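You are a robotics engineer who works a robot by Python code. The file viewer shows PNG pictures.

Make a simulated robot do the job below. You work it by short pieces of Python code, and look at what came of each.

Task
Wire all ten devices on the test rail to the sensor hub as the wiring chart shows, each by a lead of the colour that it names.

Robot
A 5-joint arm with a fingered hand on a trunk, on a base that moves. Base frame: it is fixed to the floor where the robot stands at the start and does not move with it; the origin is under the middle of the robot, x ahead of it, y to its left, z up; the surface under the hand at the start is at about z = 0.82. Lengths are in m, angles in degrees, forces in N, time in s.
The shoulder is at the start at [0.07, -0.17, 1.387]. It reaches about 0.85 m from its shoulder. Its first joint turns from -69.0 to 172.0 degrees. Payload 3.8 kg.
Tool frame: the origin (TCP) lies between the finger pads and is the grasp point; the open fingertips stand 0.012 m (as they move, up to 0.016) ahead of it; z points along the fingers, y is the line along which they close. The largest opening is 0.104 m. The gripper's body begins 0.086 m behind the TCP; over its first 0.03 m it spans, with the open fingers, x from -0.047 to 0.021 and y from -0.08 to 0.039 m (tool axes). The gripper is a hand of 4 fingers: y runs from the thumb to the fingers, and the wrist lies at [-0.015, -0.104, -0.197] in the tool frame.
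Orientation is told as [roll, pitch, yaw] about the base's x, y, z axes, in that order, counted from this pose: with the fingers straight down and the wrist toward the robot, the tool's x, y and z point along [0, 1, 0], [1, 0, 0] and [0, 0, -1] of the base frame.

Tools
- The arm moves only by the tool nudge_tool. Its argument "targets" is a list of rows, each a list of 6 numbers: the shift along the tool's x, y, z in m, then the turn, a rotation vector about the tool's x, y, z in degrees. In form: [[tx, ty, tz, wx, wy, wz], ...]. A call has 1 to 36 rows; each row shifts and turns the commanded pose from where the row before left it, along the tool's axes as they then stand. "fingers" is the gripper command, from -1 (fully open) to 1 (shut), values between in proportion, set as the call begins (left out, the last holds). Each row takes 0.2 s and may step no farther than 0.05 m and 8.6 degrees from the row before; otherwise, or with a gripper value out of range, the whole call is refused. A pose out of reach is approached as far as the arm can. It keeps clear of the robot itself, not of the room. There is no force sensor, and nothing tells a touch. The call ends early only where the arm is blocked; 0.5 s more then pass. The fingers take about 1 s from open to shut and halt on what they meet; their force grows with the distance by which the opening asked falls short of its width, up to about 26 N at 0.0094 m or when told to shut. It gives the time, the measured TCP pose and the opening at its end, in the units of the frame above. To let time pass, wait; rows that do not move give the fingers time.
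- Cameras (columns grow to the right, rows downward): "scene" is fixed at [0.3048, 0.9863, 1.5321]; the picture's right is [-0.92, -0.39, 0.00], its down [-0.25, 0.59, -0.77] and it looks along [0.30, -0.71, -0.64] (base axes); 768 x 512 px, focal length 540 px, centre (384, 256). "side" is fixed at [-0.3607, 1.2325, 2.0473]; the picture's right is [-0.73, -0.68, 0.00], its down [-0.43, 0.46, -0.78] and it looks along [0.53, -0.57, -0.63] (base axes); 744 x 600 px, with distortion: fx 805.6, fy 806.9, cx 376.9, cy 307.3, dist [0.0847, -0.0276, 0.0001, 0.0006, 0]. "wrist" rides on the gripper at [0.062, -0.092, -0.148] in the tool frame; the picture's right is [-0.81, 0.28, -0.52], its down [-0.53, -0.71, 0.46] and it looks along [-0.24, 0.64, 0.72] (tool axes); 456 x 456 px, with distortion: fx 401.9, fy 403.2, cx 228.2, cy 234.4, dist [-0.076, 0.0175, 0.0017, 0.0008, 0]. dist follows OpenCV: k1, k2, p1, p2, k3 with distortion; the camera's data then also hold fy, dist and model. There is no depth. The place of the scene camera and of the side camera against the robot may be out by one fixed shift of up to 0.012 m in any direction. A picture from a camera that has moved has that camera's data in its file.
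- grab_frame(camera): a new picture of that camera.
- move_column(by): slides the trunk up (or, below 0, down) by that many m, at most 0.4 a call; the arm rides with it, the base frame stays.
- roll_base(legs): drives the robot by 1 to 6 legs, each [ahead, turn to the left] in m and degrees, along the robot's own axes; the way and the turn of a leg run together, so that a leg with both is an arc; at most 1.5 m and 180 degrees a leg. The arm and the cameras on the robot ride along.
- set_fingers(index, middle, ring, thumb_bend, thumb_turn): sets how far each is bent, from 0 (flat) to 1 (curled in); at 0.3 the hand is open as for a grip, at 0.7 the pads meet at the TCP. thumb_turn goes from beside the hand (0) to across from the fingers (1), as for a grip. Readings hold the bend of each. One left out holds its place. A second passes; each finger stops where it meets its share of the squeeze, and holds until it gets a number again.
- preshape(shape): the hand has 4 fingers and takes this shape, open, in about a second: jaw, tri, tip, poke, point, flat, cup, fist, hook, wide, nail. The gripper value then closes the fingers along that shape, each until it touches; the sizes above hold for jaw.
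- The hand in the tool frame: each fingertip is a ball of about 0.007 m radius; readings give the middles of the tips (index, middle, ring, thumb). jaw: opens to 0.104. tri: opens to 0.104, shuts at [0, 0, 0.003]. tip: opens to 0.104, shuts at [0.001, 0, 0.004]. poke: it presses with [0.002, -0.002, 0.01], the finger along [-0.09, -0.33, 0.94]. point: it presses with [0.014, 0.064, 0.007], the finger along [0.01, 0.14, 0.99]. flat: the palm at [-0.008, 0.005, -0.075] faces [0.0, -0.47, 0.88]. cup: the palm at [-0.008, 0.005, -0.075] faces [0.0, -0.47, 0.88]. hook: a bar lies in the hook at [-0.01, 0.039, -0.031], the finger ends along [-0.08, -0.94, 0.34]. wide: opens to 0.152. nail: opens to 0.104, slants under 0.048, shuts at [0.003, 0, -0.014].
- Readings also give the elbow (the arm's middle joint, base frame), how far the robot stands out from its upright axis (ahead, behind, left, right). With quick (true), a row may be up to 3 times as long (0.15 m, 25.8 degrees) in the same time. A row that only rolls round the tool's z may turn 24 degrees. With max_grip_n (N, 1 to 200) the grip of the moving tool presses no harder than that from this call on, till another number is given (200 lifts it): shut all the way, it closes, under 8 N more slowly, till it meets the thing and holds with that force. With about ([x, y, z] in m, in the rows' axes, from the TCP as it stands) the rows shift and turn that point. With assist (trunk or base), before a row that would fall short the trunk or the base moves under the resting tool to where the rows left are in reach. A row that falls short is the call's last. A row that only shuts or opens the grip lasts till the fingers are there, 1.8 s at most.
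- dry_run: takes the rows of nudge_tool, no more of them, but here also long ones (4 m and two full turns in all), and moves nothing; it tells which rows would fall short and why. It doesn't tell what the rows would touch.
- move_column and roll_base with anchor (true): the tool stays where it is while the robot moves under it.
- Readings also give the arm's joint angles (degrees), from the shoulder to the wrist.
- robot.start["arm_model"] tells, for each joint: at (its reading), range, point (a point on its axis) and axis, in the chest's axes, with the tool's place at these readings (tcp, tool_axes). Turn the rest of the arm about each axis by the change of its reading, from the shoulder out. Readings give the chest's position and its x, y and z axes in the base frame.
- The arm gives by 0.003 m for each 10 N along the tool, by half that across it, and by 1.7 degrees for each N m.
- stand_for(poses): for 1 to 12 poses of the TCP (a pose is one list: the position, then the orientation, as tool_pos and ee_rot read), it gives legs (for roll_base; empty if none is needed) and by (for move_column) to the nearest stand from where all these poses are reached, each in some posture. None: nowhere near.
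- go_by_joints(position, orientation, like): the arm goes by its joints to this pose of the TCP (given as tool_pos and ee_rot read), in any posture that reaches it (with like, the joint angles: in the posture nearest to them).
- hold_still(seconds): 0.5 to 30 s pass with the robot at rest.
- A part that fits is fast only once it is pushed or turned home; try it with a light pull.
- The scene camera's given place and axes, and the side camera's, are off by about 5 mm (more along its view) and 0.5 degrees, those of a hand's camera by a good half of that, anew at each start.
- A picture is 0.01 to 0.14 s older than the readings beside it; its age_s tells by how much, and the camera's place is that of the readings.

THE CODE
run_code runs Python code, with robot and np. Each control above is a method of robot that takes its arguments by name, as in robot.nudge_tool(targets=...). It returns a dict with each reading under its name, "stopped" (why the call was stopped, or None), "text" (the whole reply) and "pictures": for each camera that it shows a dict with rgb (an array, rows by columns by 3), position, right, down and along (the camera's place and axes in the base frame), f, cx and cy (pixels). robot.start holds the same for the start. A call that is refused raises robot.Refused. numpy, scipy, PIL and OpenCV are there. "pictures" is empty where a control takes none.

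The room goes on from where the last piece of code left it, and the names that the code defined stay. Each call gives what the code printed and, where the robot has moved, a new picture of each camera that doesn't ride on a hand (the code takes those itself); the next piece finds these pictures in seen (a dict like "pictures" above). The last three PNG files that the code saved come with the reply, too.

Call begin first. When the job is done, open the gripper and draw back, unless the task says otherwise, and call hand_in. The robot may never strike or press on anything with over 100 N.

Request:
begin()

```text
The code runs in /workdir/runs/start0.
time: 0.0
tool_pos: [0.4713, -0.3893, 1.0289]
ee_rot: [-0.1, -0.1, 0.0]
opening: 0.1036
shape: jaw
bend: [0.3, 0.3, 0.3, 0.3, 0.97]
fingertips: [[0.006, 0.0585, 0.0031], [-0.0107, 0.0592, 0.0039], [-0.0281, 0.059, 0.0], [0.0001, -0.0594, 0.0023]]
joint angles: [-53.0, 120.7, 0.0, 109.4, 0.0, -19.4, 120.7]
elbow: [0.2245, -0.4631, 1.4669]
trunk travel left (down, up): [-0.839, 0.101]
robot x, y, heading: [-0.003, 0.0013, 0.1]
stands out: [0.547, 0.272, 0.309, 0.537]
chest position: [0.0005, -0.0012, 1.3859]
chest axes: [[1.0, 0.0, 0.0], [0.0, 1.0, 0.0003], [0.0, -0.0003, 1.0]]
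at 0 s; pictures: scene, side
```

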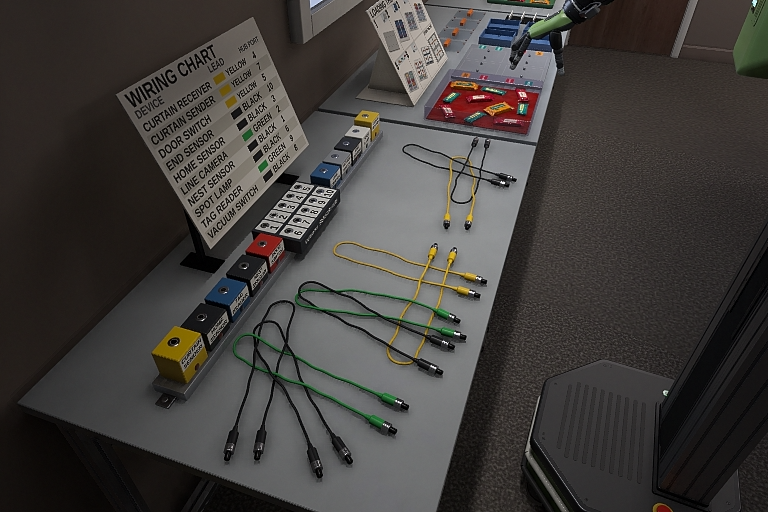

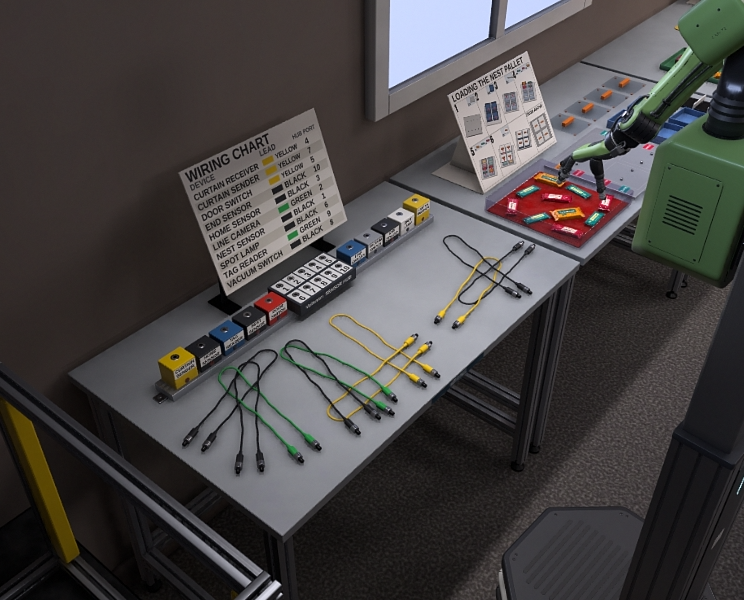

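```python
import numpy as np, cv2, json, os
from PIL import Image
S=robot.start
print({k:v for k,v in S.items() if k not in('pictures','text')})
for k,p in S['pictures'].items():
    print(k,{a:b for a,b in p.items() if a!='rgb'})
def crop(img,x0,y0,x1,y1,s,name):
    im=Image.fromarray(img).crop((x0,y0,x1,y1)).resize((int((x1-x0)*s),int((y1-y0)*s)),Image.LANCZOS); im.save(name)
crop(S['pictures']['scene']['rgb'],100,0,400,270,4,'a.png')
crop(S['pictures']['side']['rgb'],150,90,450,410,3.5,'b.png')
r=robot.grab_frame(camera='wrist')
print(r.keys())
p=r['pictures']['wrist'];print({a:b for a,b in p.items() if a!='rgb'})
crop(p['rgb'],0,0,456,456,2,'c.png')
```

```text
{'stopped': None, 'time': 0.0, 'tool_pos': [0.4713, -0.3893, 1.0289], 'ee_rot': [-0.1, -0.1, 0.0], 'opening': 0.1036, 'shape': 'jaw', 'bend': [0.3, 0.3, 0.3, 0.3, 0.97], 'fingertips': [[0.006, 0.0585, 0.0031], [-0.0107, 0.0592, 0.0039], [-0.0281, 0.059, 0.0], [0.0001, -0.0594, 0.0023]], 'joint angles': [-53.0, 120.7, 0.0, 109.4, 0.0, -19.4, 120.7], 'elbow': [0.2245, -0.4631, 1.4669], 'trunk travel left (down, up)': [-0.839, 0.101], 'robot x, y, heading': [-0.003, 0.0013, 0.1], 'stands out': [0.547, 0.272, 0.309, 0.537], 'chest position': [0.0005, -0.0012, 1.3859], 'chest axes': [[1.0, 0.0, 0.0], [0.0, 1.0, 0.0003], [0.0, -0.0003, 1.0]], 'arm_model': {'at': [-53.0, 120.69, 0.0, 109.39, 0.0, -19.39, 120.69], 'range': [[-66.0, 170.0], [-23.0, 147.0], [0.0, 0.0], [2.0, 144.0], [0.0, 0.0], [-115.0, 115.0], [-172.0, 172.0]], 'point': [[0.0699, -0.1001, 0.0001], [0.0699, -0.1692, 0.0001], [0.1115, -0.2568, 0.0314], [0.2262, -0.4612, 0.0808], [0.2827, -0.4593, 0.004], [0.3661, -0.4043, -0.1609], [0.3992, -0.4043, -0.2048]], 'axis': [[0.0, -1.0, 0.0003], [-0.6019, 0.0002, 0.7986], [0.0, 0.0, 0.0], [0.6867, 0.5106, 0.5174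], [0.0, 0.0, 0.0], [0.6867, 0.5106, 0.5174], [0.6018, -0.0001, -0.7986]], 'slides': [False, False, False, False, False, False, False], 'tcp': [0.4705, -0.3894, -0.3582], 'tool_axes': [[-0.0001, 1.0, -0.0002], [1.0, 0.0001, 0.0], [0.0, -0.0002, -1.0]]}}
scene {'position': array([0.3048, 0.9863, 1.5321]), 'right': array([-0.9205, -0.3907,  0.    ]), 'down': array([-0.2511,  0.5917, -0.7661]), 'along': array([ 0.2993, -0.7052, -0.6427]), 'f': 540.2, 'cx': 384.0, 'cy': 256.0, 'age_s': 0.036}
wrist {'position': array([ 0.3769, -0.3283,  1.1765]), 'right': array([ 0.276 , -0.8095,  0.5181]), 'down': array([-0.7128, -0.534 , -0.4547]), 'along': array([ 0.6448, -0.2438, -0.7244]), 'f': 401.9, 'cx': 228.2, 'cy': 234.4, 'fy': 403.2, 'dist': array([-0.076 ,  0.0175,  0.0017,  0.0008,  0.    ]), 'model': 'radial', 'age_s': 0.044}
side {'position': array([-0.3607,  1.2325,  2.0473]), 'right': array([-0.7291, -0.6844,  0.    ]), 'down': array([-0.4291,  0.4572, -0.779 ]), 'along': array([ 0.5331, -0.568 , -0.627 ]), 'f': 805.6, 'cx': 376.9, 'cy': 307.3, 'fy': 806.9, 'dist': array([ 0.0847, -0.0276,  0.0001,  0.0006,  0.    ]), 'model': 'radial', 'age_s': 0.029}
dict_keys(['stopped', 'text', 'taken', 'pictures'])
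{'position': array([ 0.3769, -0.3283,  1.1765]), 'right': array([ 0.276 , -0.8095,  0.5181]), 'down': array([-0.7128, -0.534 , -0.4547]), 'along': array([ 0.6448, -0.2438, -0.7244]), 'f': 401.9, 'cx': 228.2, 'cy': 234.4, 'fy': 403.2, 'dist': array([-0.076 ,  0.0175,  0.0017,  0.0008,  0.    ]), 'model': 'radial', 'age_s': 0.044}
at 0 s; pictures: a.png, b.png, c.png
```

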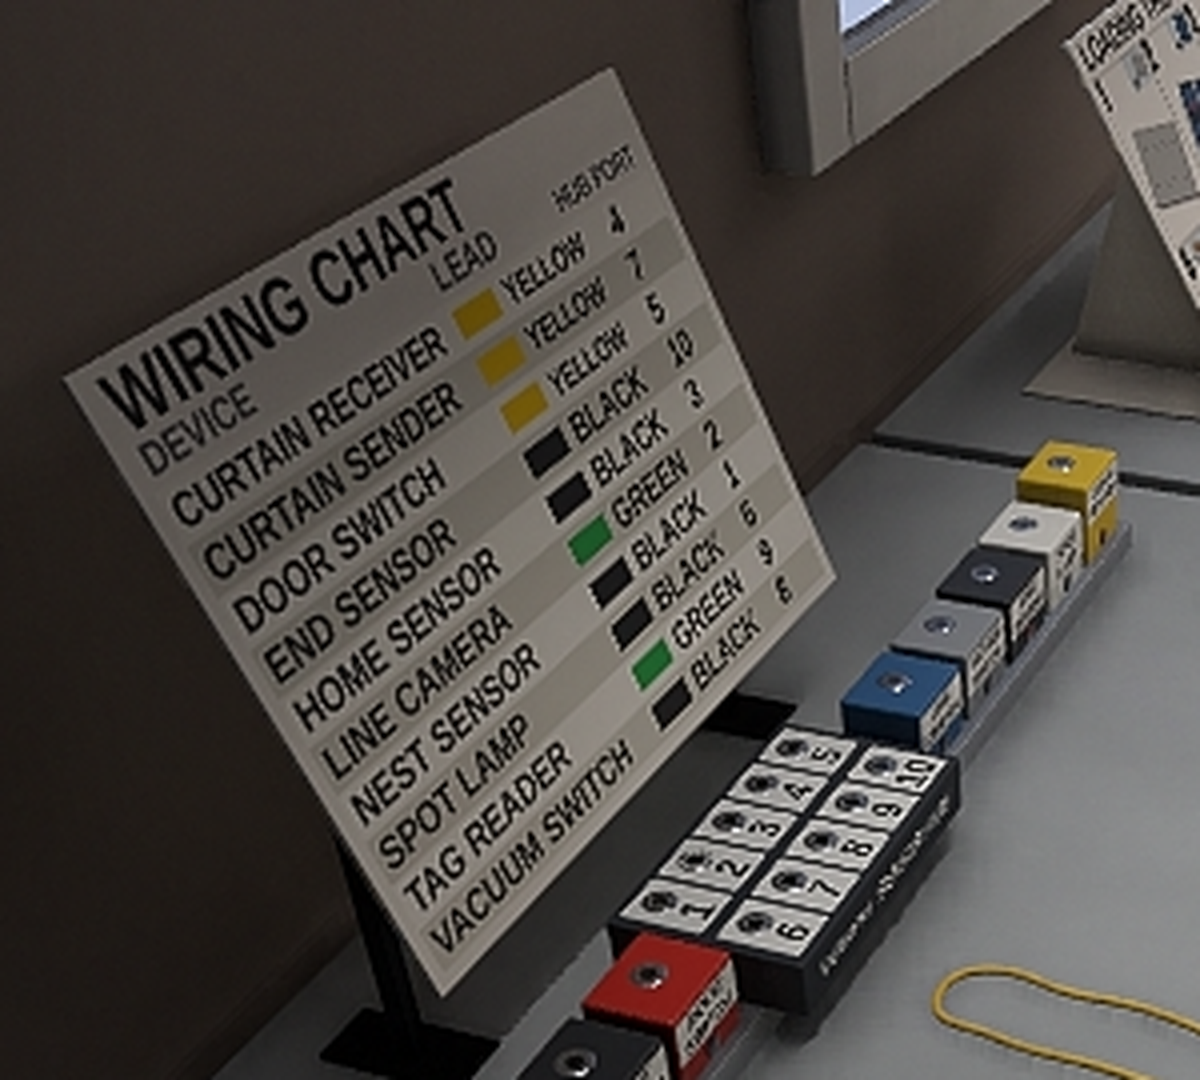

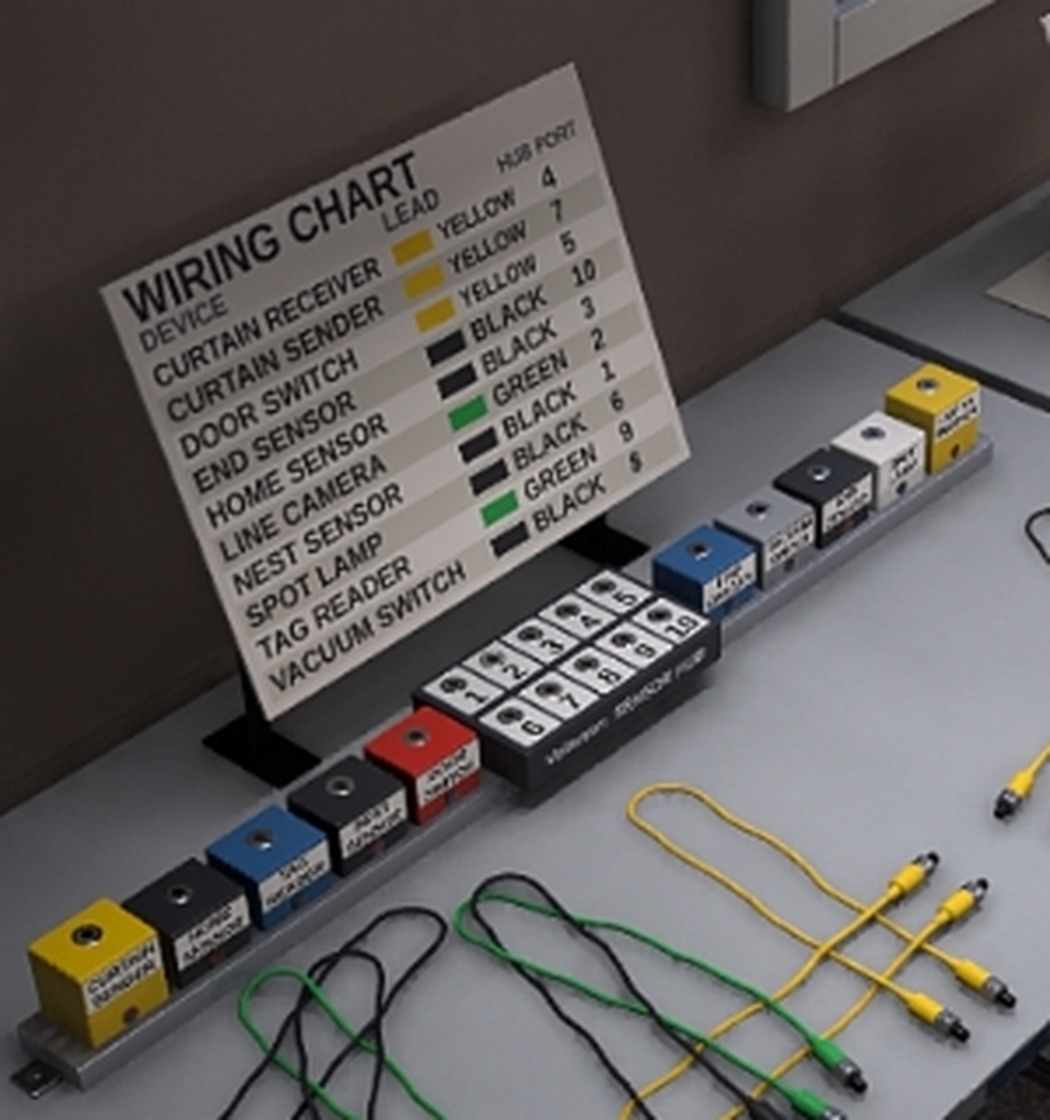

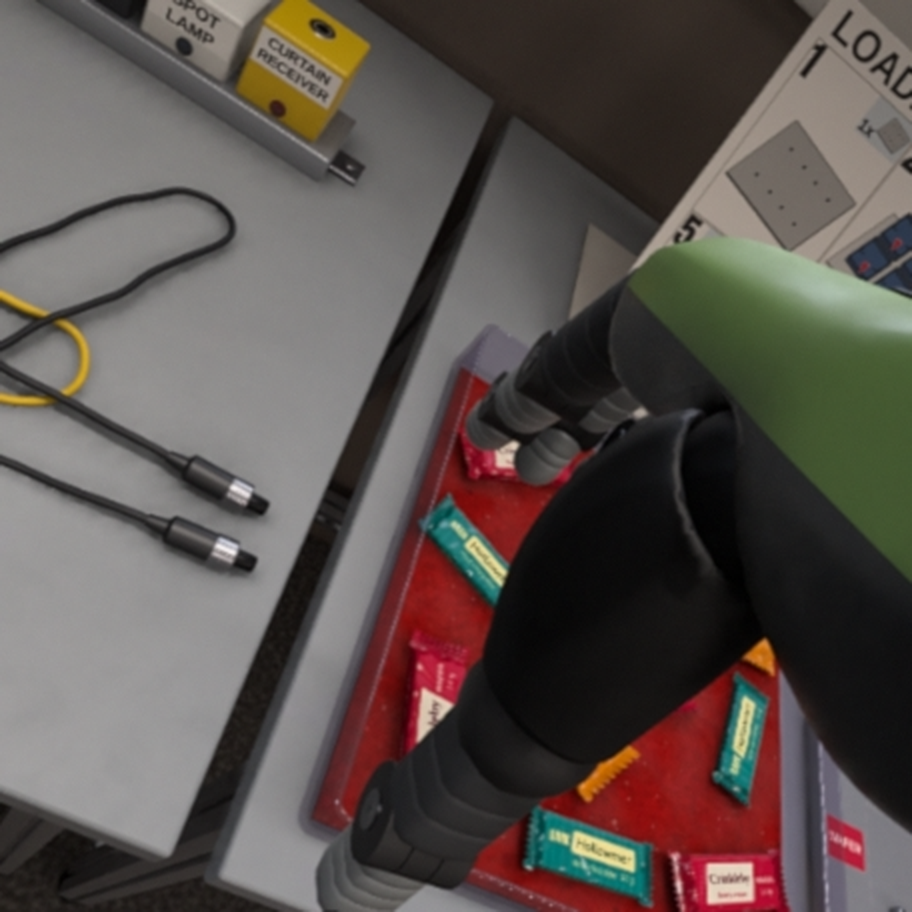

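```python
import time, datetime
from scipy.spatial.transform import Rotation as Rot
from scipy.optimize import least_squares
np.set_printoptions(precision=4,suppress=True,linewidth=160)
def camK(p):
    return np.array([[p['f'],0,p['cx']],[0,p.get('fy',p['f']),p['cy']],[0,0,1.]]), np.array(p.get('dist',np.zeros(5)),float)
def camR(p): return np.array([p['right'],p['down'],p['along']]).T
def ray(p,u,v):
    K,D=camK(p); xy=cv2.undistortPoints(np.array([[[u,v]]],float),K,D)[0,0]
    d=camR(p)@np.array([xy[0],xy[1],1.]); return np.array(p['position'],float),d/np.linalg.norm(d)
def onz(p,u,v,z):
    o,d=ray(p,u,v); return o+d*(z-o[2])/d[2]
def proj(p,X):
    X=np.atleast_2d(np.array(X,float)); K,D=camK(p); Xc=(X-p['position'])@camR(p)
    uv,_=cv2.projectPoints(Xc,np.zeros(3),np.zeros(3),K,D); return uv[:,0,:]
def tri(obs):
    A=np.zeros((3,3));b=np.zeros(3);rs=[]
    for p,u,v in obs:
        o,d=ray(p,u,v);M=np.eye(3)-np.outer(d,d);A+=M;b+=M@o;rs.append((o,d))
    X=np.linalg.solve(A,b); return X,[float(np.linalg.norm(np.cross(X-o,d))) for o,d in rs]
sc=S['pictures']['scene'];sd=S['pictures']['side'];wr0=p
A=lambda x,y:(100+x/4-.375,y/4-.375); B=lambda x,y:(150+x/3.5-.357,90+y/3.5-.357)
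pairs={'recv':((1061,463),(928,385)),'lamp':((1023,524),(873,433)),'end':((985,573),(819,473)),'vac':((940,625),(759,510)),'cam':((895,682),(699,550)),'door':((649,974),(417,737)),'nest':((576,1062),(341,786)),
'h1':((658,903),(453,685)),'h5':((793,748),(604,586)),'h6':((754,924),(511,716)),'h10':((882,766),(659,614)),'chartTL':((63,377),(101,288)),'chartTR':((612,68),(573,63)),'chartBR':((837,577),(691,455)),'chartBL':((443,996),(268,720))}
for k,(a,b) in pairs.items(): print(k,*tri([(sc,*A(*a)),(sd,*B(*b))]))
print('sender',*tri([(sc,174,342),(sd,*B(88,935))]))
print('corner',*tri([(sc,18,403),(sd,68,374)]))
print('corner',*tri([(sc,536,146),(sd,580,263)]))
print(onz(sd,283,538,0.82))
crop(sc['rgb'],130,230,510,490,3,'a.png')
crop(sc['rgb'],330,100,540,260,5,'b.png')
crop(sd['rgb'],160,290,460,490,4,'c.png')
```

```text
recv [ 0.8783 -0.2384  0.8866] [0.0038662343484768885, 0.003866234348477028]
lamp [ 0.8753 -0.1709  0.8743] [0.003508536270458102, 0.0035085362704578627]
end [ 0.8692 -0.1025  0.8733] [0.004006279166375702, 0.004006279166375504]
vac [ 0.8664 -0.0339  0.8735] [0.0032281822050458076, 0.0032281822050460756]
cam [0.8612 0.0348 0.8735] [0.002551189528310085, 0.002551189528310387]
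door [0.8495 0.3165 0.867 ] [0.001907512488840959, 0.0019075124888409548]
nest [0.8453 0.3856 0.8671] [0.0012643157429204743, 0.0012643157429203175]
h1 [0.8873 0.2522 0.8555] [0.0017817328395106856, 0.0017817328395108739]
h5 [0.8926 0.1015 0.86  ] [0.002187341714003659, 0.0021873417140033306]
h6 [0.8326 0.2476 0.8547] [0.0018037168774330827, 0.001803716877433083]
h10 [0.8353 0.1016 0.8629] [0.001809367617721275, 0.0018093676177214472]
chartTL [1.011  0.3995 1.1792] [0.0028012311614621587, 0.002801231161462141]
chartTR [ 1.0333 -0.0198  1.1799] [0.003919358781260463, 0.00391935878126083]
chartBR [ 0.9324 -0.0288  0.8949] [0.0029289011479322557, 0.0029289011479322635]
chartBL [0.9117 0.3903 0.8894] [0.0012662449339236465, 0.0012662449339236924]
sender [0.8329 0.5931 0.8782] [0.000534907068460229, 0.0005349070684600803]
corner [1.0339 0.746  0.8047] [0.0018251740001787177, 0.0018251740001787623]
corner [ 0.4375 -0.3965  0.8076] [0.005322816729085618, 0.0053228167290856965]
[0.3567 0.7128 0.82  ]
at 0 s; pictures: a.png, b.png, c.png
```

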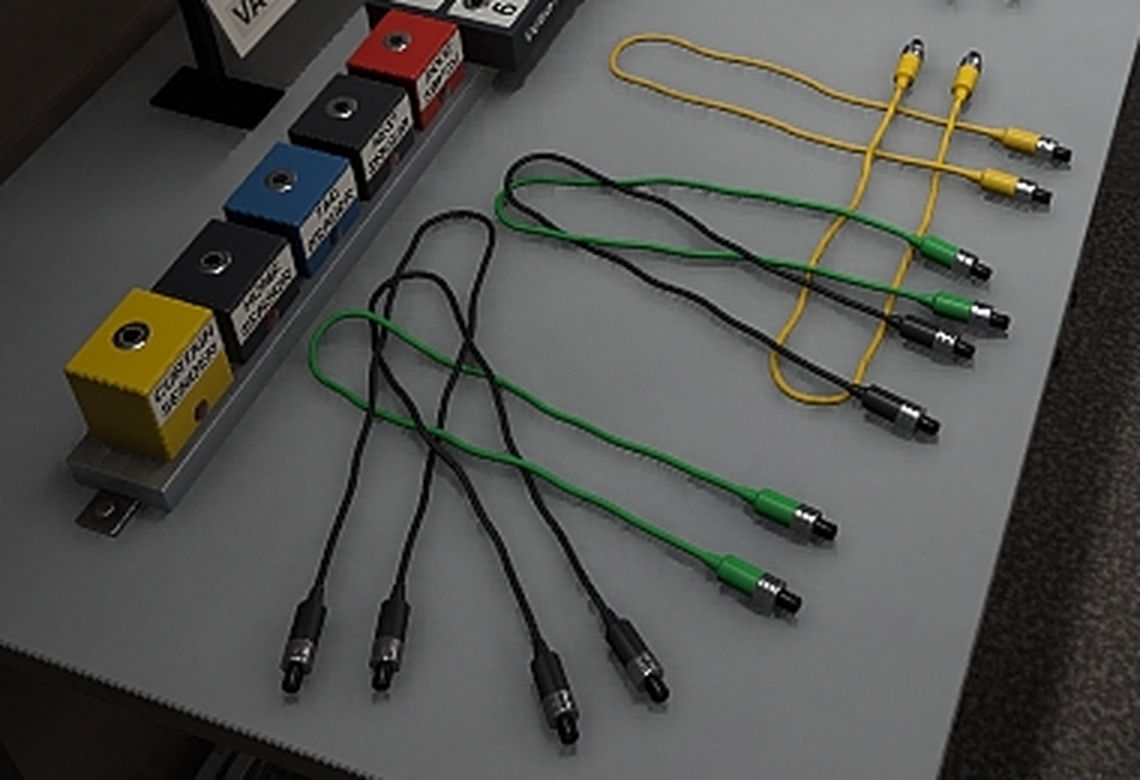

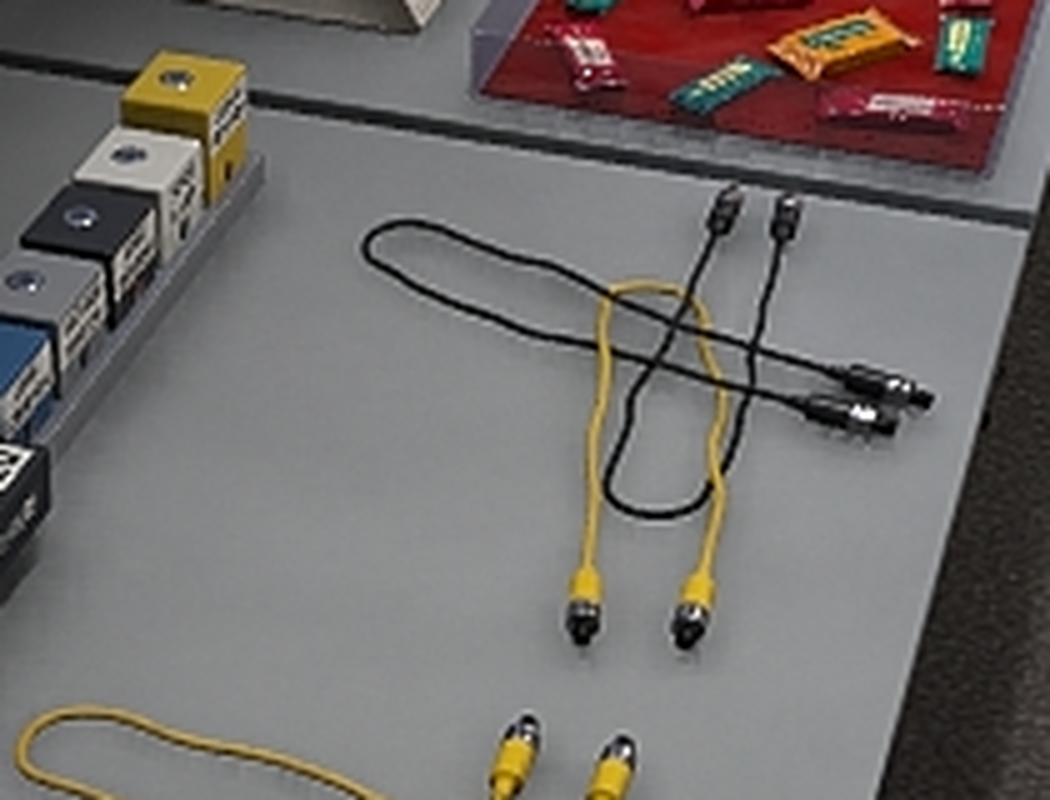

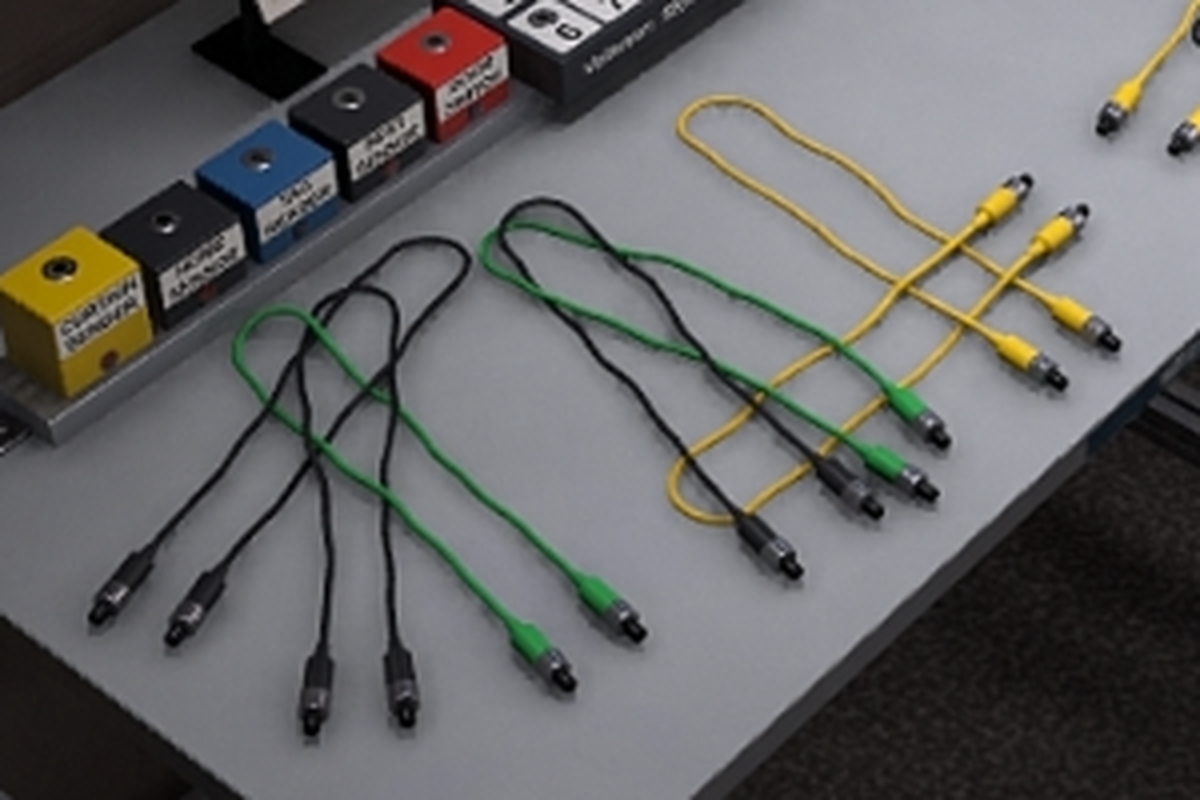

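```python
def topview(p,z,x0=0.33,x1=1.05,y0=-0.45,y1=0.8,res=0.001,name=None,grid=0.1):
    xs=np.arange(x1,x0,-res);ys=np.arange(y1,y0,-res)
    X,Y=np.meshgrid(xs,ys,indexing='ij');P=np.stack([X.ravel(),Y.ravel(),np.full(X.size,z)],1)
    K,D=camK(p);Xc=(P-p['position'])@camR(p);x=Xc[:,0]/Xc[:,2];y=Xc[:,1]/Xc[:,2];r2=x*x+y*y
    f=1+D[0]*r2+D[1]*r2**2+D[4]*r2**3
    u=K[0,0]*(x*f+2*D[2]*x*y+D[3]*(r2+2*x*x))+K[0,2];v=K[1,1]*(y*f+D[2]*(r2+2*y*y)+2*D[3]*x*y)+K[1,2]
    bad=(Xc[:,2]<0.01)|(r2>1.5);u[bad]=-10
    im=cv2.remap(p['rgb'],u.reshape(X.shape).astype('f4'),v.reshape(X.shape).astype('f4'),cv2.INTER_CUBIC)
    if grid:
        for g in np.arange(np.ceil(x0/grid)*grid,x1,grid):
            i=int(round((x1-g)/res)); im[i:i+1,::4]=(255,255,255); cv2.putText(im,'%.2f'%g,(2,i-2),0,0.4,(255,255,0),1)
        for g in np.arange(np.ceil(y0/grid)*grid,y1,grid):
            i=int(round((y1-g)/res)); im[::4,i:i+1]=(255,255,255); cv2.putText(im,'%.2f'%g,(i+2,12),0,0.4,(255,255,0),1)
    if name: Image.fromarray(im).save(name)
    return im
topview(sc,0.82,name='a.png');topview(sd,0.82,name='b.png')
AM=S['arm_model'];JI=[0,1,3,5,6]
Q0=np.array(AM['at'])[JI];AX=np.array(AM['axis'])[JI];AX/=np.linalg.norm(AX,axis=1)[:,None];PT=np.array(AM['point'])[JI];RG=np.array(AM['range'])[JI]
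TCP0=np.array(AM['tcp']);RT0=np.array(AM['tool_axes']).T
RB=np.array([[0,1,0],[1,0,0],[0,0,-1.]]).T
def rodr(a,t):
    K=np.array([[0,-a[2],a[1]],[a[2],0,-a[0]],[-a[1],a[0],0]]);return np.eye(3)+np.sin(t)*K+(1-np.cos(t))*K@K
def fk(q,full=False):
    R=np.eye(3);t=np.zeros(3);pts=[]
    for i in range(5):
        pts.append(R@PT[i]+t)
        Ri=rodr(AX[i],np.radians(q[i]-Q0[i]));ti=PT[i]-Ri@PT[i]
        t=R@ti+t;R=R@Ri
    if full: return R@TCP0+t,R@RT0,pts
    return R@TCP0+t,R@RT0
def rpy2R(e): return Rot.from_euler('xyz',e,degrees=True).as_matrix()@RB
def R2rpy(R): return Rot.from_matrix(R@RB.T).as_euler('xyz',degrees=True)
for q in ([0,0,2,0,0],[0,0,90,0,0],[0,0,90,0,90],[45,20,45,0,0],[45,20,45,0,90]):
    p_,R_,pts=fk(q,True);print(q,p_,'\n',R_,'\n',np.array(pts))
print('roll axis in tool',RT0.T@AX[4],'wrist',RT0.T@(PT[3]-TCP0),RT0.T@(PT[4]-TCP0))
print(robot.dry_run(targets=[[0.2,0,0,0,0,0]])['text'])
print(robot.stand_for(poses=[[0.85,0.17,0.9,0,0,0]]))
```

```text
[0, 0, 2, 0, 0] [ 0.0524 -0.1547 -0.8453] 
 [[-0.      0.8193 -0.5734]
 [ 1.     -0.0002 -0.0003]
 [-0.0004 -0.5734 -0.8193]] 
 [[ 0.0699 -0.1001  0.0001]
 [ 0.0699 -0.1692  0.0001]
 [ 0.0996 -0.1693 -0.3395]
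 [ 0.08   -0.1695 -0.6238]
 [ 0.0819 -0.1695 -0.6788]]
[0, 0, 90, 0, 0] [ 0.6035 -0.1545 -0.4044] 
 [[-0.0001  0.6016  0.7988]
 [ 1.      0.0003 -0.0001]
 [-0.0003  0.7988 -0.6017]] 
 [[ 0.0699 -0.1001  0.0001]
 [ 0.0699 -0.1692  0.0001]
 [ 0.0996 -0.1693 -0.3395]
 [ 0.3831 -0.1694 -0.369 ]
 [ 0.4381 -0.1694 -0.369 ]]
[0, 0, 90, 0, 90] [ 0.6035 -0.134  -0.3541] 
 [[-0.0002  0.6019  0.7986]
 [ 0.0003 -0.7986  0.6019]
 [ 1.      0.0004 -0.    ]] 
 [[ 0.0699 -0.1001  0.0001]
 [ 0.0699 -0.1692  0.0001]
 [ 0.0996 -0.1693 -0.3395]
 [ 0.3831 -0.1694 -0.369 ]
 [ 0.4381 -0.1694 -0.369 ]]
[45, 20, 45, 0, 0] [ 0.8069 -0.4091 -0.2557] 
 [[ 0.2419  0.6076  0.7565]
 [ 0.9396  0.0479 -0.3389]
 [-0.2421  0.7928 -0.5593]] 
 [[ 0.0699 -0.1001  0.0001]
 [ 0.0699 -0.1692  0.0001]
 [ 0.3166 -0.2854 -0.2045]
 [ 0.5906 -0.3612 -0.2245]
 [ 0.6439 -0.3745 -0.2229]]
[45, 20, 45, 0, 90] [ 0.8133 -0.3777 -0.2119] 
 [[ 0.0299  0.3905  0.9201]
 [ 0.2422 -0.8959  0.3724]
 [ 0.9698  0.2117 -0.1214]] 
 [[ 0.0699 -0.1001  0.0001]
 [ 0.0699 -0.1692  0.0001]
 [ 0.3166 -0.2854 -0.2045]
 [ 0.5906 -0.3612 -0.2245]
 [ 0.6439 -0.3745 -0.2229]]
roll axis in tool [-0.      0.6018  0.7986] wrist [-0.0149 -0.1044 -0.1973] [-0.0149 -0.0713 -0.1534]
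would fall short: row 1 (row 1: the arm can't take that pose from this posture; short by 0.19 m and 0.0 degrees; no clear posture reaches the last pose from here; with assist the robot looks for a place from which the rows are in reach)
fingertips at the last pose, as now bent (base frame): [[0.529, -0.184, 1.025], [0.53, -0.201, 1.024], [0.53, -0.218, 1.028], [0.412, -0.19, 1.026]]
{'stopped': None, 'text': 'legs: [[0.0, 45.0], [0.2121, 0.0], [0.0, -15.0]]\nby: -0.1', 'legs': [[0.0, 45.0], [0.2121, 0.0], [0.0, -15.0]], 'by': -0.1, 'pictures': {}}
at 0 s; pictures: scene, side, a.png, b.png
```

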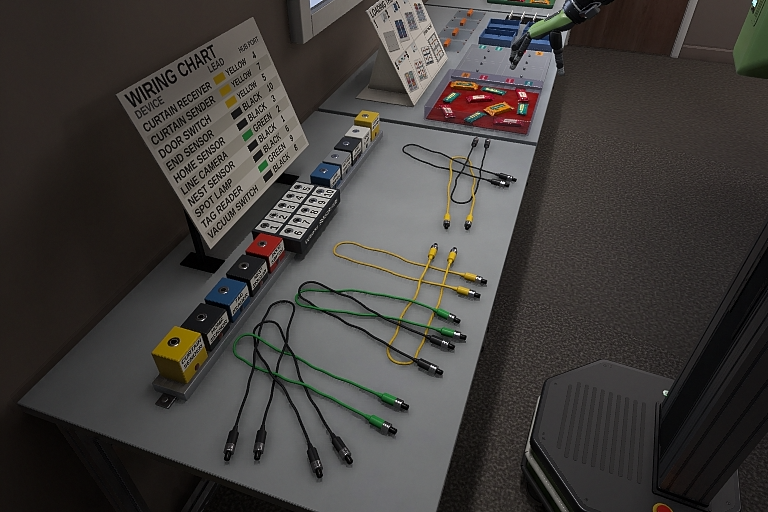

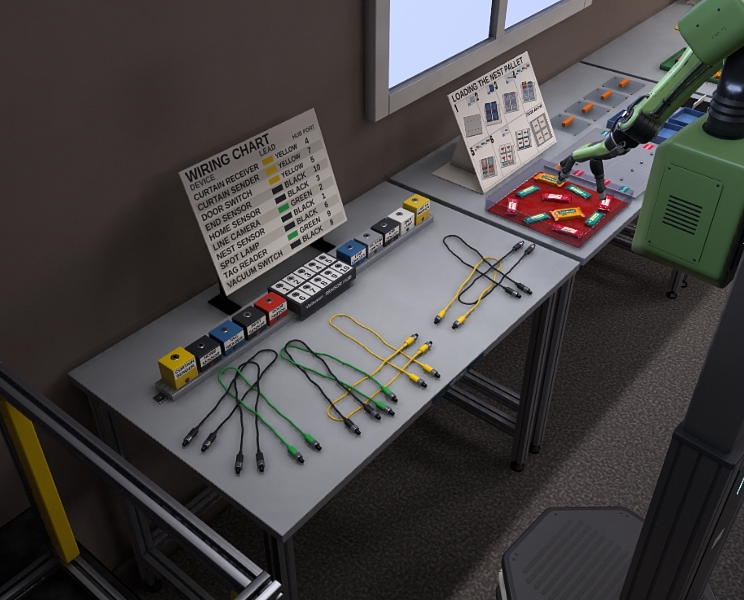

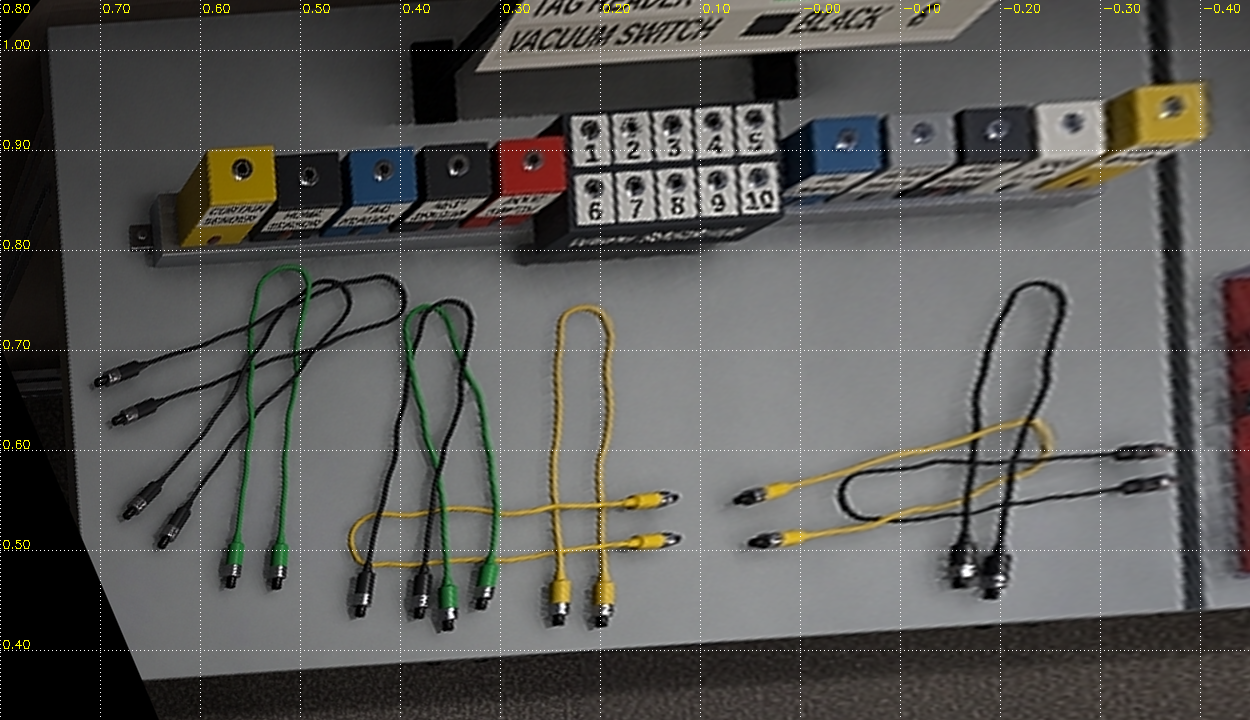

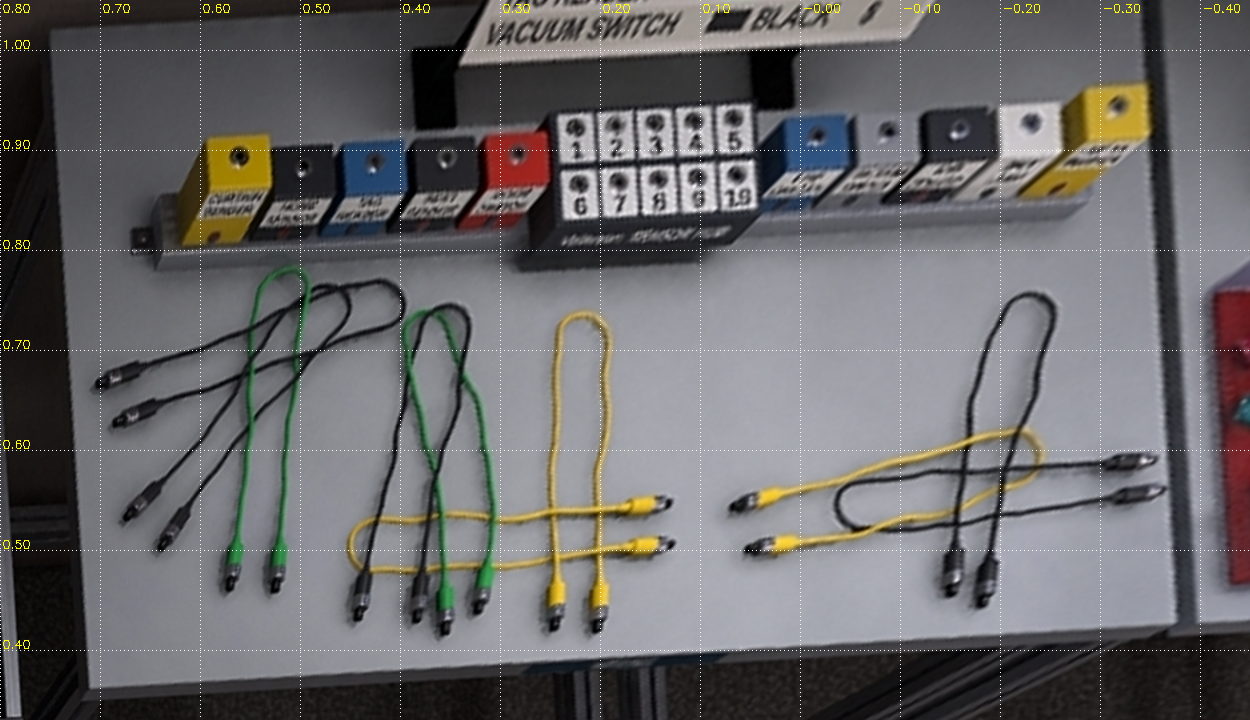

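```python
def wr(): return robot.grab_frame(camera='wrist')['pictures']['wrist']
def tile(ims,name,cols=3,s=1.0):
    h=max(i.shape[0] for i in ims);w=max(i.shape[1] for i in ims);rows=(len(ims)+cols-1)//cols
    T=np.zeros((rows*h,cols*w,3),np.uint8)
    for k,i in enumerate(ims): T[k//cols*h:k//cols*h+i.shape[0],k%cols*w:k%cols*w+i.shape[1]]=i
    im=Image.fromarray(T)
    if s!=1: im=im.resize((int(im.width*s),int(im.height*s)),Image.LANCZOS)
    im.save(name)
def br(r): print({k:r.get(k) for k in('stopped','time','tool_pos','ee_rot','opening','shape','bend','fingertips')})
ims=[]
for sh in ['tip','tri','nail']:
    r=robot.preshape(shape=sh);br(r);ims.append(wr()['rgb'])
    r=robot.nudge_tool(targets=[[0]*6]*5,fingers=0.4);br(r);ims.append(wr()['rgb'])
    r=robot.nudge_tool(targets=[[0]*6]*5,fingers=0.72);br(r);ims.append(wr()['rgb'])
print(r['text'])
tile(ims,'a.png')
```

```text
{'stopped': None, 'time': 0.9, 'tool_pos': [0.4712, -0.3893, 1.0289], 'ee_rot': [-0.1, -0.1, 0.0], 'opening': 0.1036, 'shape': 'tip', 'bend': [0.31, 0.9, 0.92, 0.3, 0.97], 'fingertips': [[0.0011, 0.0577, 0.0027], [-0.009, -0.0041, -0.043], [-0.025, -0.0066, -0.05], [0.0001, -0.0594, 0.0023]]}
{'stopped': None, 'time': 3.2, 'tool_pos': [0.4713, -0.3893, 1.0289], 'ee_rot': [-0.1, -0.1, 0.0], 'opening': 0.0335, 'shape': 'tip', 'bend': [0.58, 0.93, 0.95, 0.57, 1.0], 'fingertips': [[0.0006, 0.0216, 0.0033], [-0.0102, -0.0038, -0.0476], [-0.0252, -0.0066, -0.055], [0.0003, -0.0238, 0.0038]]}
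{'stopped': None, 'time': 5.5, 'tool_pos': [0.4713, -0.3893, 1.0289], 'ee_rot': [-0.1, -0.1, 0.0], 'opening': 0.0133, 'shape': 'tip', 'bend': [0.64, 0.93, 0.95, 0.66, 1.0], 'fingertips': [[0.0007, 0.0147, 0.0046], [-0.0102, -0.0038, -0.0476], [-0.0252, -0.0066, -0.055], [0.0, -0.0151, 0.0027]]}
{'stopped': None, 'time': 6.3, 'tool_pos': [0.4713, -0.3893, 1.0288], 'ee_rot': [-0.1, -0.1, 0.0], 'opening': 0.0991, 'shape': 'tri', 'bend': [0.32, 0.33, 0.95, 0.32, 0.97], 'fingertips': [[0.0076, 0.0554, 0.004], [-0.0094, 0.0554, 0.0045], [-0.0252, -0.0066, -0.055], [-0.0009, -0.0593, 0.002]]}
{'stopped': None, 'time': 8.9, 'tool_pos': [0.4713, -0.3893, 1.0289], 'ee_rot': [-0.1, -0.1, 0.0], 'opening': 0.0309, 'shape': 'tri', 'bend': [0.58, 0.58, 0.95, 0.59, 1.0], 'fingertips': [[0.0093, 0.0225, 0.0046], [-0.0087, 0.0225, 0.0042], [-0.0252, -0.0066, -0.055], [-0.0001, -0.0235, 0.0036]]}
{'stopped': None, 'time': 10.9, 'tool_pos': [0.4713, -0.3893, 1.0289], 'ee_rot': [-0.1, -0.1, 0.0], 'opening': 0.0143, 'shape': 'tri', 'bend': [0.64, 0.65, 0.95, 0.64, 1.0], 'fingertips': [[0.0095, 0.0144, 0.004], [-0.0094, 0.0142, 0.0033], [-0.0252, -0.0066, -0.055], [0.0005, -0.0154, 0.0036]]}
{'stopped': None, 'time': 11.8, 'tool_pos': [0.4713, -0.3893, 1.0289], 'ee_rot': [-0.1, -0.1, 0.0], 'opening': 0.0988, 'shape': 'nail', 'bend': [0.31, 0.9, 0.95, 0.3, 0.97], 'fingertips': [[0.0009, 0.0566, 0.0023], [-0.0093, -0.0032, -0.0429], [-0.0252, -0.0066, -0.055], [0.0, -0.059, 0.0023]]}
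{'stopped': None, 'time': 14.2, 'tool_pos': [0.4713, -0.3893, 1.0289], 'ee_rot': [-0.1, -0.1, 0.0], 'opening': 0.0316, 'shape': 'nail', 'bend': [0.7, 0.93, 0.95, 0.5, 1.0], 'fingertips': [[0.0022, 0.0233, -0.0142], [-0.0091, -0.0039, -0.0466], [-0.0252, -0.0066, -0.055], [0.0022, -0.0242, -0.0149]]}
{'stopped': None, 'time': 16.2, 'tool_pos': [0.4713, -0.3893, 1.0289], 'ee_rot': [-0.1, -0.1, 0.0], 'opening': 0.014, 'shape': 'nail', 'bend': [0.73, 0.93, 0.95, 0.5, 1.0], 'fingertips': [[0.0021, 0.0139, -0.0129], [-0.0091, -0.0039, -0.0466], [-0.0252, -0.0066, -0.055], [0.0029, -0.015, -0.0157]]}
time: 16.2
tool_pos: [0.4713, -0.3893, 1.0289]
ee_rot: [-0.1, -0.1, 0.0]
opening: 0.014
shape: nail
bend: [0.73, 0.93, 0.95, 0.5, 1.0]
fingertips: [[0.0021, 0.0139, -0.0129], [-0.0091, -0.0039, -0.0466], [-0.0252, -0.0066, -0.055], [0.0029, -0.015, -0.0157]]
joint angles: [-53.0, 120.7, 0.0, 109.4, 0.0, -19.4, 120.7]
elbow: [0.2245, -0.4631, 1.4669]
joints allow a turn about the tool's z of: [0.0, 0.0]
trunk travel left (down, up): [-0.839, 0.101]
robot x, y, heading: [-0.003, 0.0013, 0.1]
stands out: [0.528, 0.272, 0.309, 0.537]
chest position: [0.0004, -0.0012, 1.3859]
chest axes: [[1.0, 0.0, 0.0], [0.0, 1.0, 0.0003], [0.0, -0.0003, 1.0]]
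at 16 s; pictures: scene, side, a.png
```

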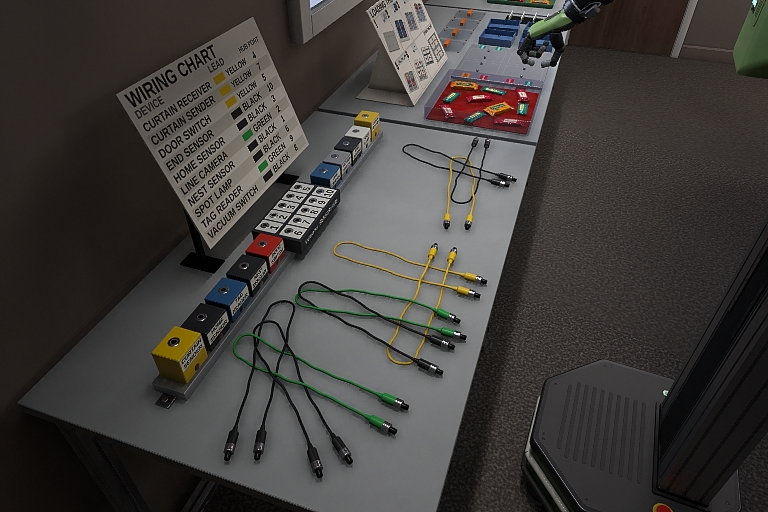

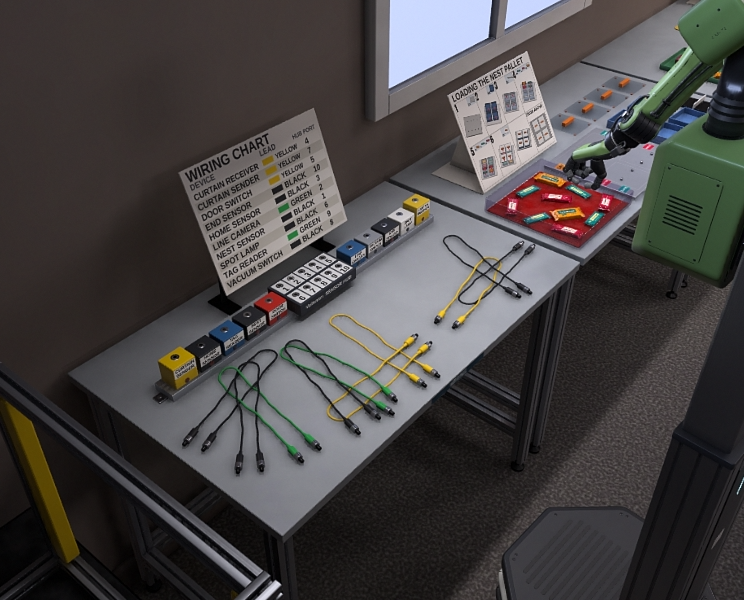

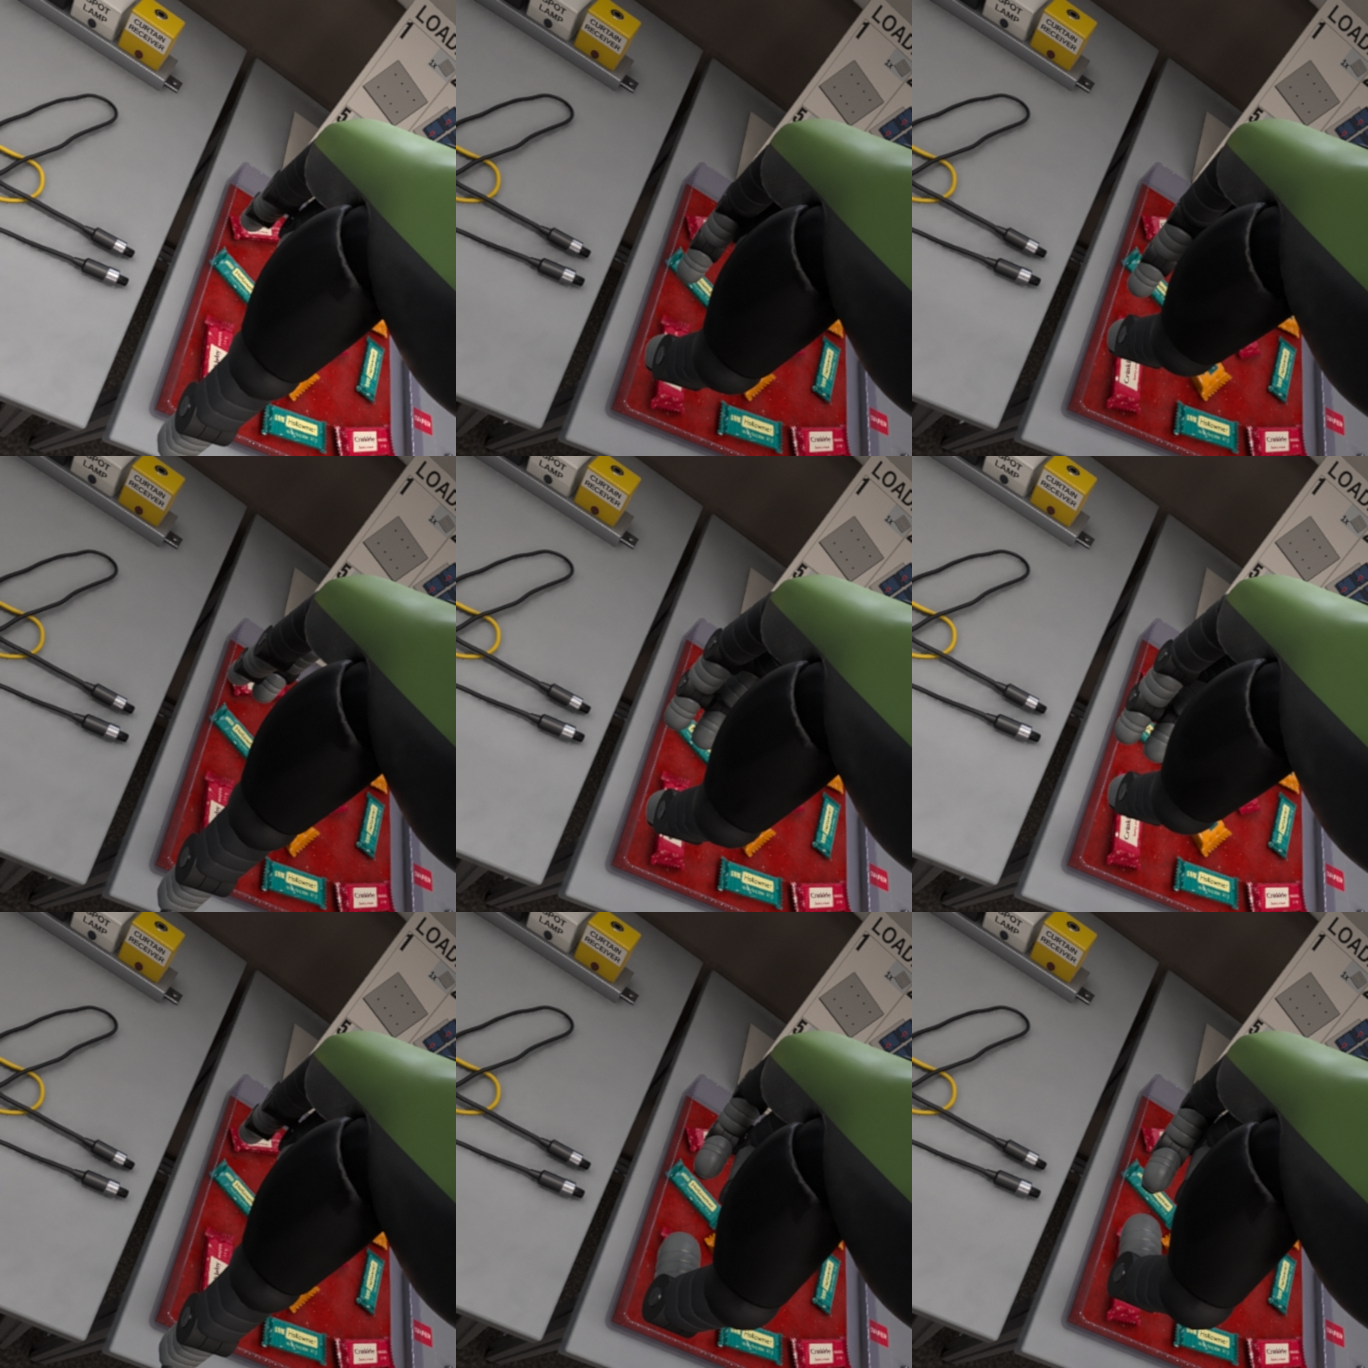

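```python
SP=np.array([0.0699,-0.1692,0.0001])
WT=RT0.T@(PT[3]-TCP0); RAX=RT0.T@AX[4]
_q3=np.linspace(2,144,300);_w=np.array([fk([0,0,a,0,0],True)[2][3]-SP for a in _q3]);_d=np.linalg.norm(_w,axis=1)
_k=np.argmax(_d);_q3,_w,_d=_q3[_k:],_w[_k:],_d[_k:];print(_q3[0],_d[0],_d[-1])
def Rz(t): t=np.radians(t);return np.array([[np.cos(t),-np.sin(t),0],[np.sin(t),np.cos(t),0],[0,0,1.]])
def wrap(a): return (np.asarray(a)+180)%360-180
def arm3(Wr,br_):
    # Wr (N,3) wrist rel. shoulder; returns q1,q2,q3, elbow axis
    d=np.linalg.norm(Wr,axis=1);ok=(d<_d[0])&(d>_d[-1])
    q3=np.interp(-d,-_d,_q3);wx=np.interp(-d,-_d,_w[:,0]);wz=np.interp(-d,-_d,_w[:,2])
    s=Wr[:,1]/wz;ok&=np.abs(s)<1;q2=np.arcsin(np.clip(s,-1,1))
    if br_: q2=np.pi-q2
    q1=np.arctan2(Wr[:,2],Wr[:,0])-np.arctan2(wz*np.cos(q2),wx)
    e=np.stack([-np.sin(q2)*np.sin(q1),-np.cos(q2),np.sin(q2)*np.cos(q1)],1)
    return wrap(np.degrees(q1)-50)+50,np.degrees(q2),q3,e,ok
def finish(q1,q2,q3,R):
    _,R0=fk([q1,q2,q3,0,0]);r0=R0@RAX;r=R@RAX
    a,b=np.radians([q1,q2]);e=np.array([-np.sin(b)*np.sin(a),-np.cos(b),np.sin(b)*np.cos(a)])
    q4=np.degrees(np.arctan2(np.cross(r0,r)@e,r0@r))
    _,R1=fk([q1,q2,q3,q4,0]);q5=np.degrees(np.arctan2(np.cross(R1[:,0],R[:,0])@r,R1[:,0]@R[:,0]))
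    return np.array([q1,q2,q3,q4,q5])
HS=np.arange(0.95,1.486,0.004)
def margin(q): return float(np.min(np.minimum(q-RG[:,0],RG[:,1]-q)))
def ik_h(P,R,base):
    Rb=Rz(base[2]);Pl=Rb.T@(np.array(P)-[base[0],base[1],0]);Rl=Rb.T@R
    W=Pl+Rl@WT-SP;r=Rl@RAX;out=[]
    Wr=np.tile(W,(len(HS),1));Wr[:,2]-=HS
    for b in (0,1):
        q1,q2,q3,e,ok=arm3(Wr,b);res=e@r
        for i in np.where(ok[1:]&ok[:-1]&(res[1:]*res[:-1]<=0))[0]:
            h=HS[i]+0.004*res[i]/(res[i]-res[i+1]);a,bb,c,_,_=arm3((W-[0,0,h])[None],b)
            q=finish(a[0],bb[0],c[0],Rl)
            if margin(q)>0: out.append((h,q,(res[i+1]-res[i])/0.004))
    return out
def fkw(q,h,base,full=False):
    p,R,pts=fk(q,True);Rb=Rz(base[2]);o=np.array([base[0],base[1],h])
    if full: return Rb@p+o,Rb@R,[Rb@x+o for x in pts]
    return Rb@p+o,Rb@R
print(ik_h([0.4713,-0.3893,1.0289],RB,[0,0,0]))
DN=np.array([0,0,-1.])
def Rpick(psi,a):
    n=Rz(psi)[:,0];a=np.radians(a);z=np.cos(a)*n+np.sin(a)*DN;x=np.sin(a)*n-np.cos(a)*DN;return np.array([x,np.cross(z,x),z]).T
def Rins(phi,a):
    u=Rz(phi)[:,0];a=np.radians(a);z=np.cos(a)*DN+np.sin(a)*u;x=np.sin(a)*DN-np.cos(a)*u;return np.array([x,np.cross(z,x),z]).T
print('base',tri([(sc,545,379),(sd,550,507)]),tri([(sc,603,360),(sd,628,507)]),tri([(sc,531,448),(sd,503,553)]))
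for uv in [(545,379),(603,360),(531,448),(672,380)]: print(onz(sc,*uv,0.28))
import matplotlib; matplotlib.use('Agg'); import matplotlib.pyplot as plt
```

```text
11.023411371237458 0.6258895434261922 0.25456823029814984
[(np.float64(1.386765545862145), array([-53.0013, 120.8723, 109.2922, -19.2879, 120.8838]), np.float64(4.180351249000009))]
base (array([ 0.2522, -0.1208,  0.2112]), [0.0025887928433845717, 0.0025887928433845496]) (array([ 0.0994, -0.2718,  0.2048]), [0.0008513335811187638, 0.000851333581118848]) (array([0.248 , 0.1182, 0.233 ]), [0.012168863215480117, 0.012168863215480016])
[ 0.2554 -0.0663  0.28  ]
[ 0.1111 -0.2016  0.28  ]
[0.2495 0.1636 0.28  ]
[-0.0762 -0.2033  0.28  ]
Traceback (most recent call last):
  File "code5", line 48, in <module>
    import matplotlib; matplotlib.use('Agg'); import matplotlib.pyplot as plt
    ^^^^^^^^^^^^^^^^^
ModuleNotFoundError: No module named 'matplotlib'
at 16 s; pictures: none, as the robot has not moved
```

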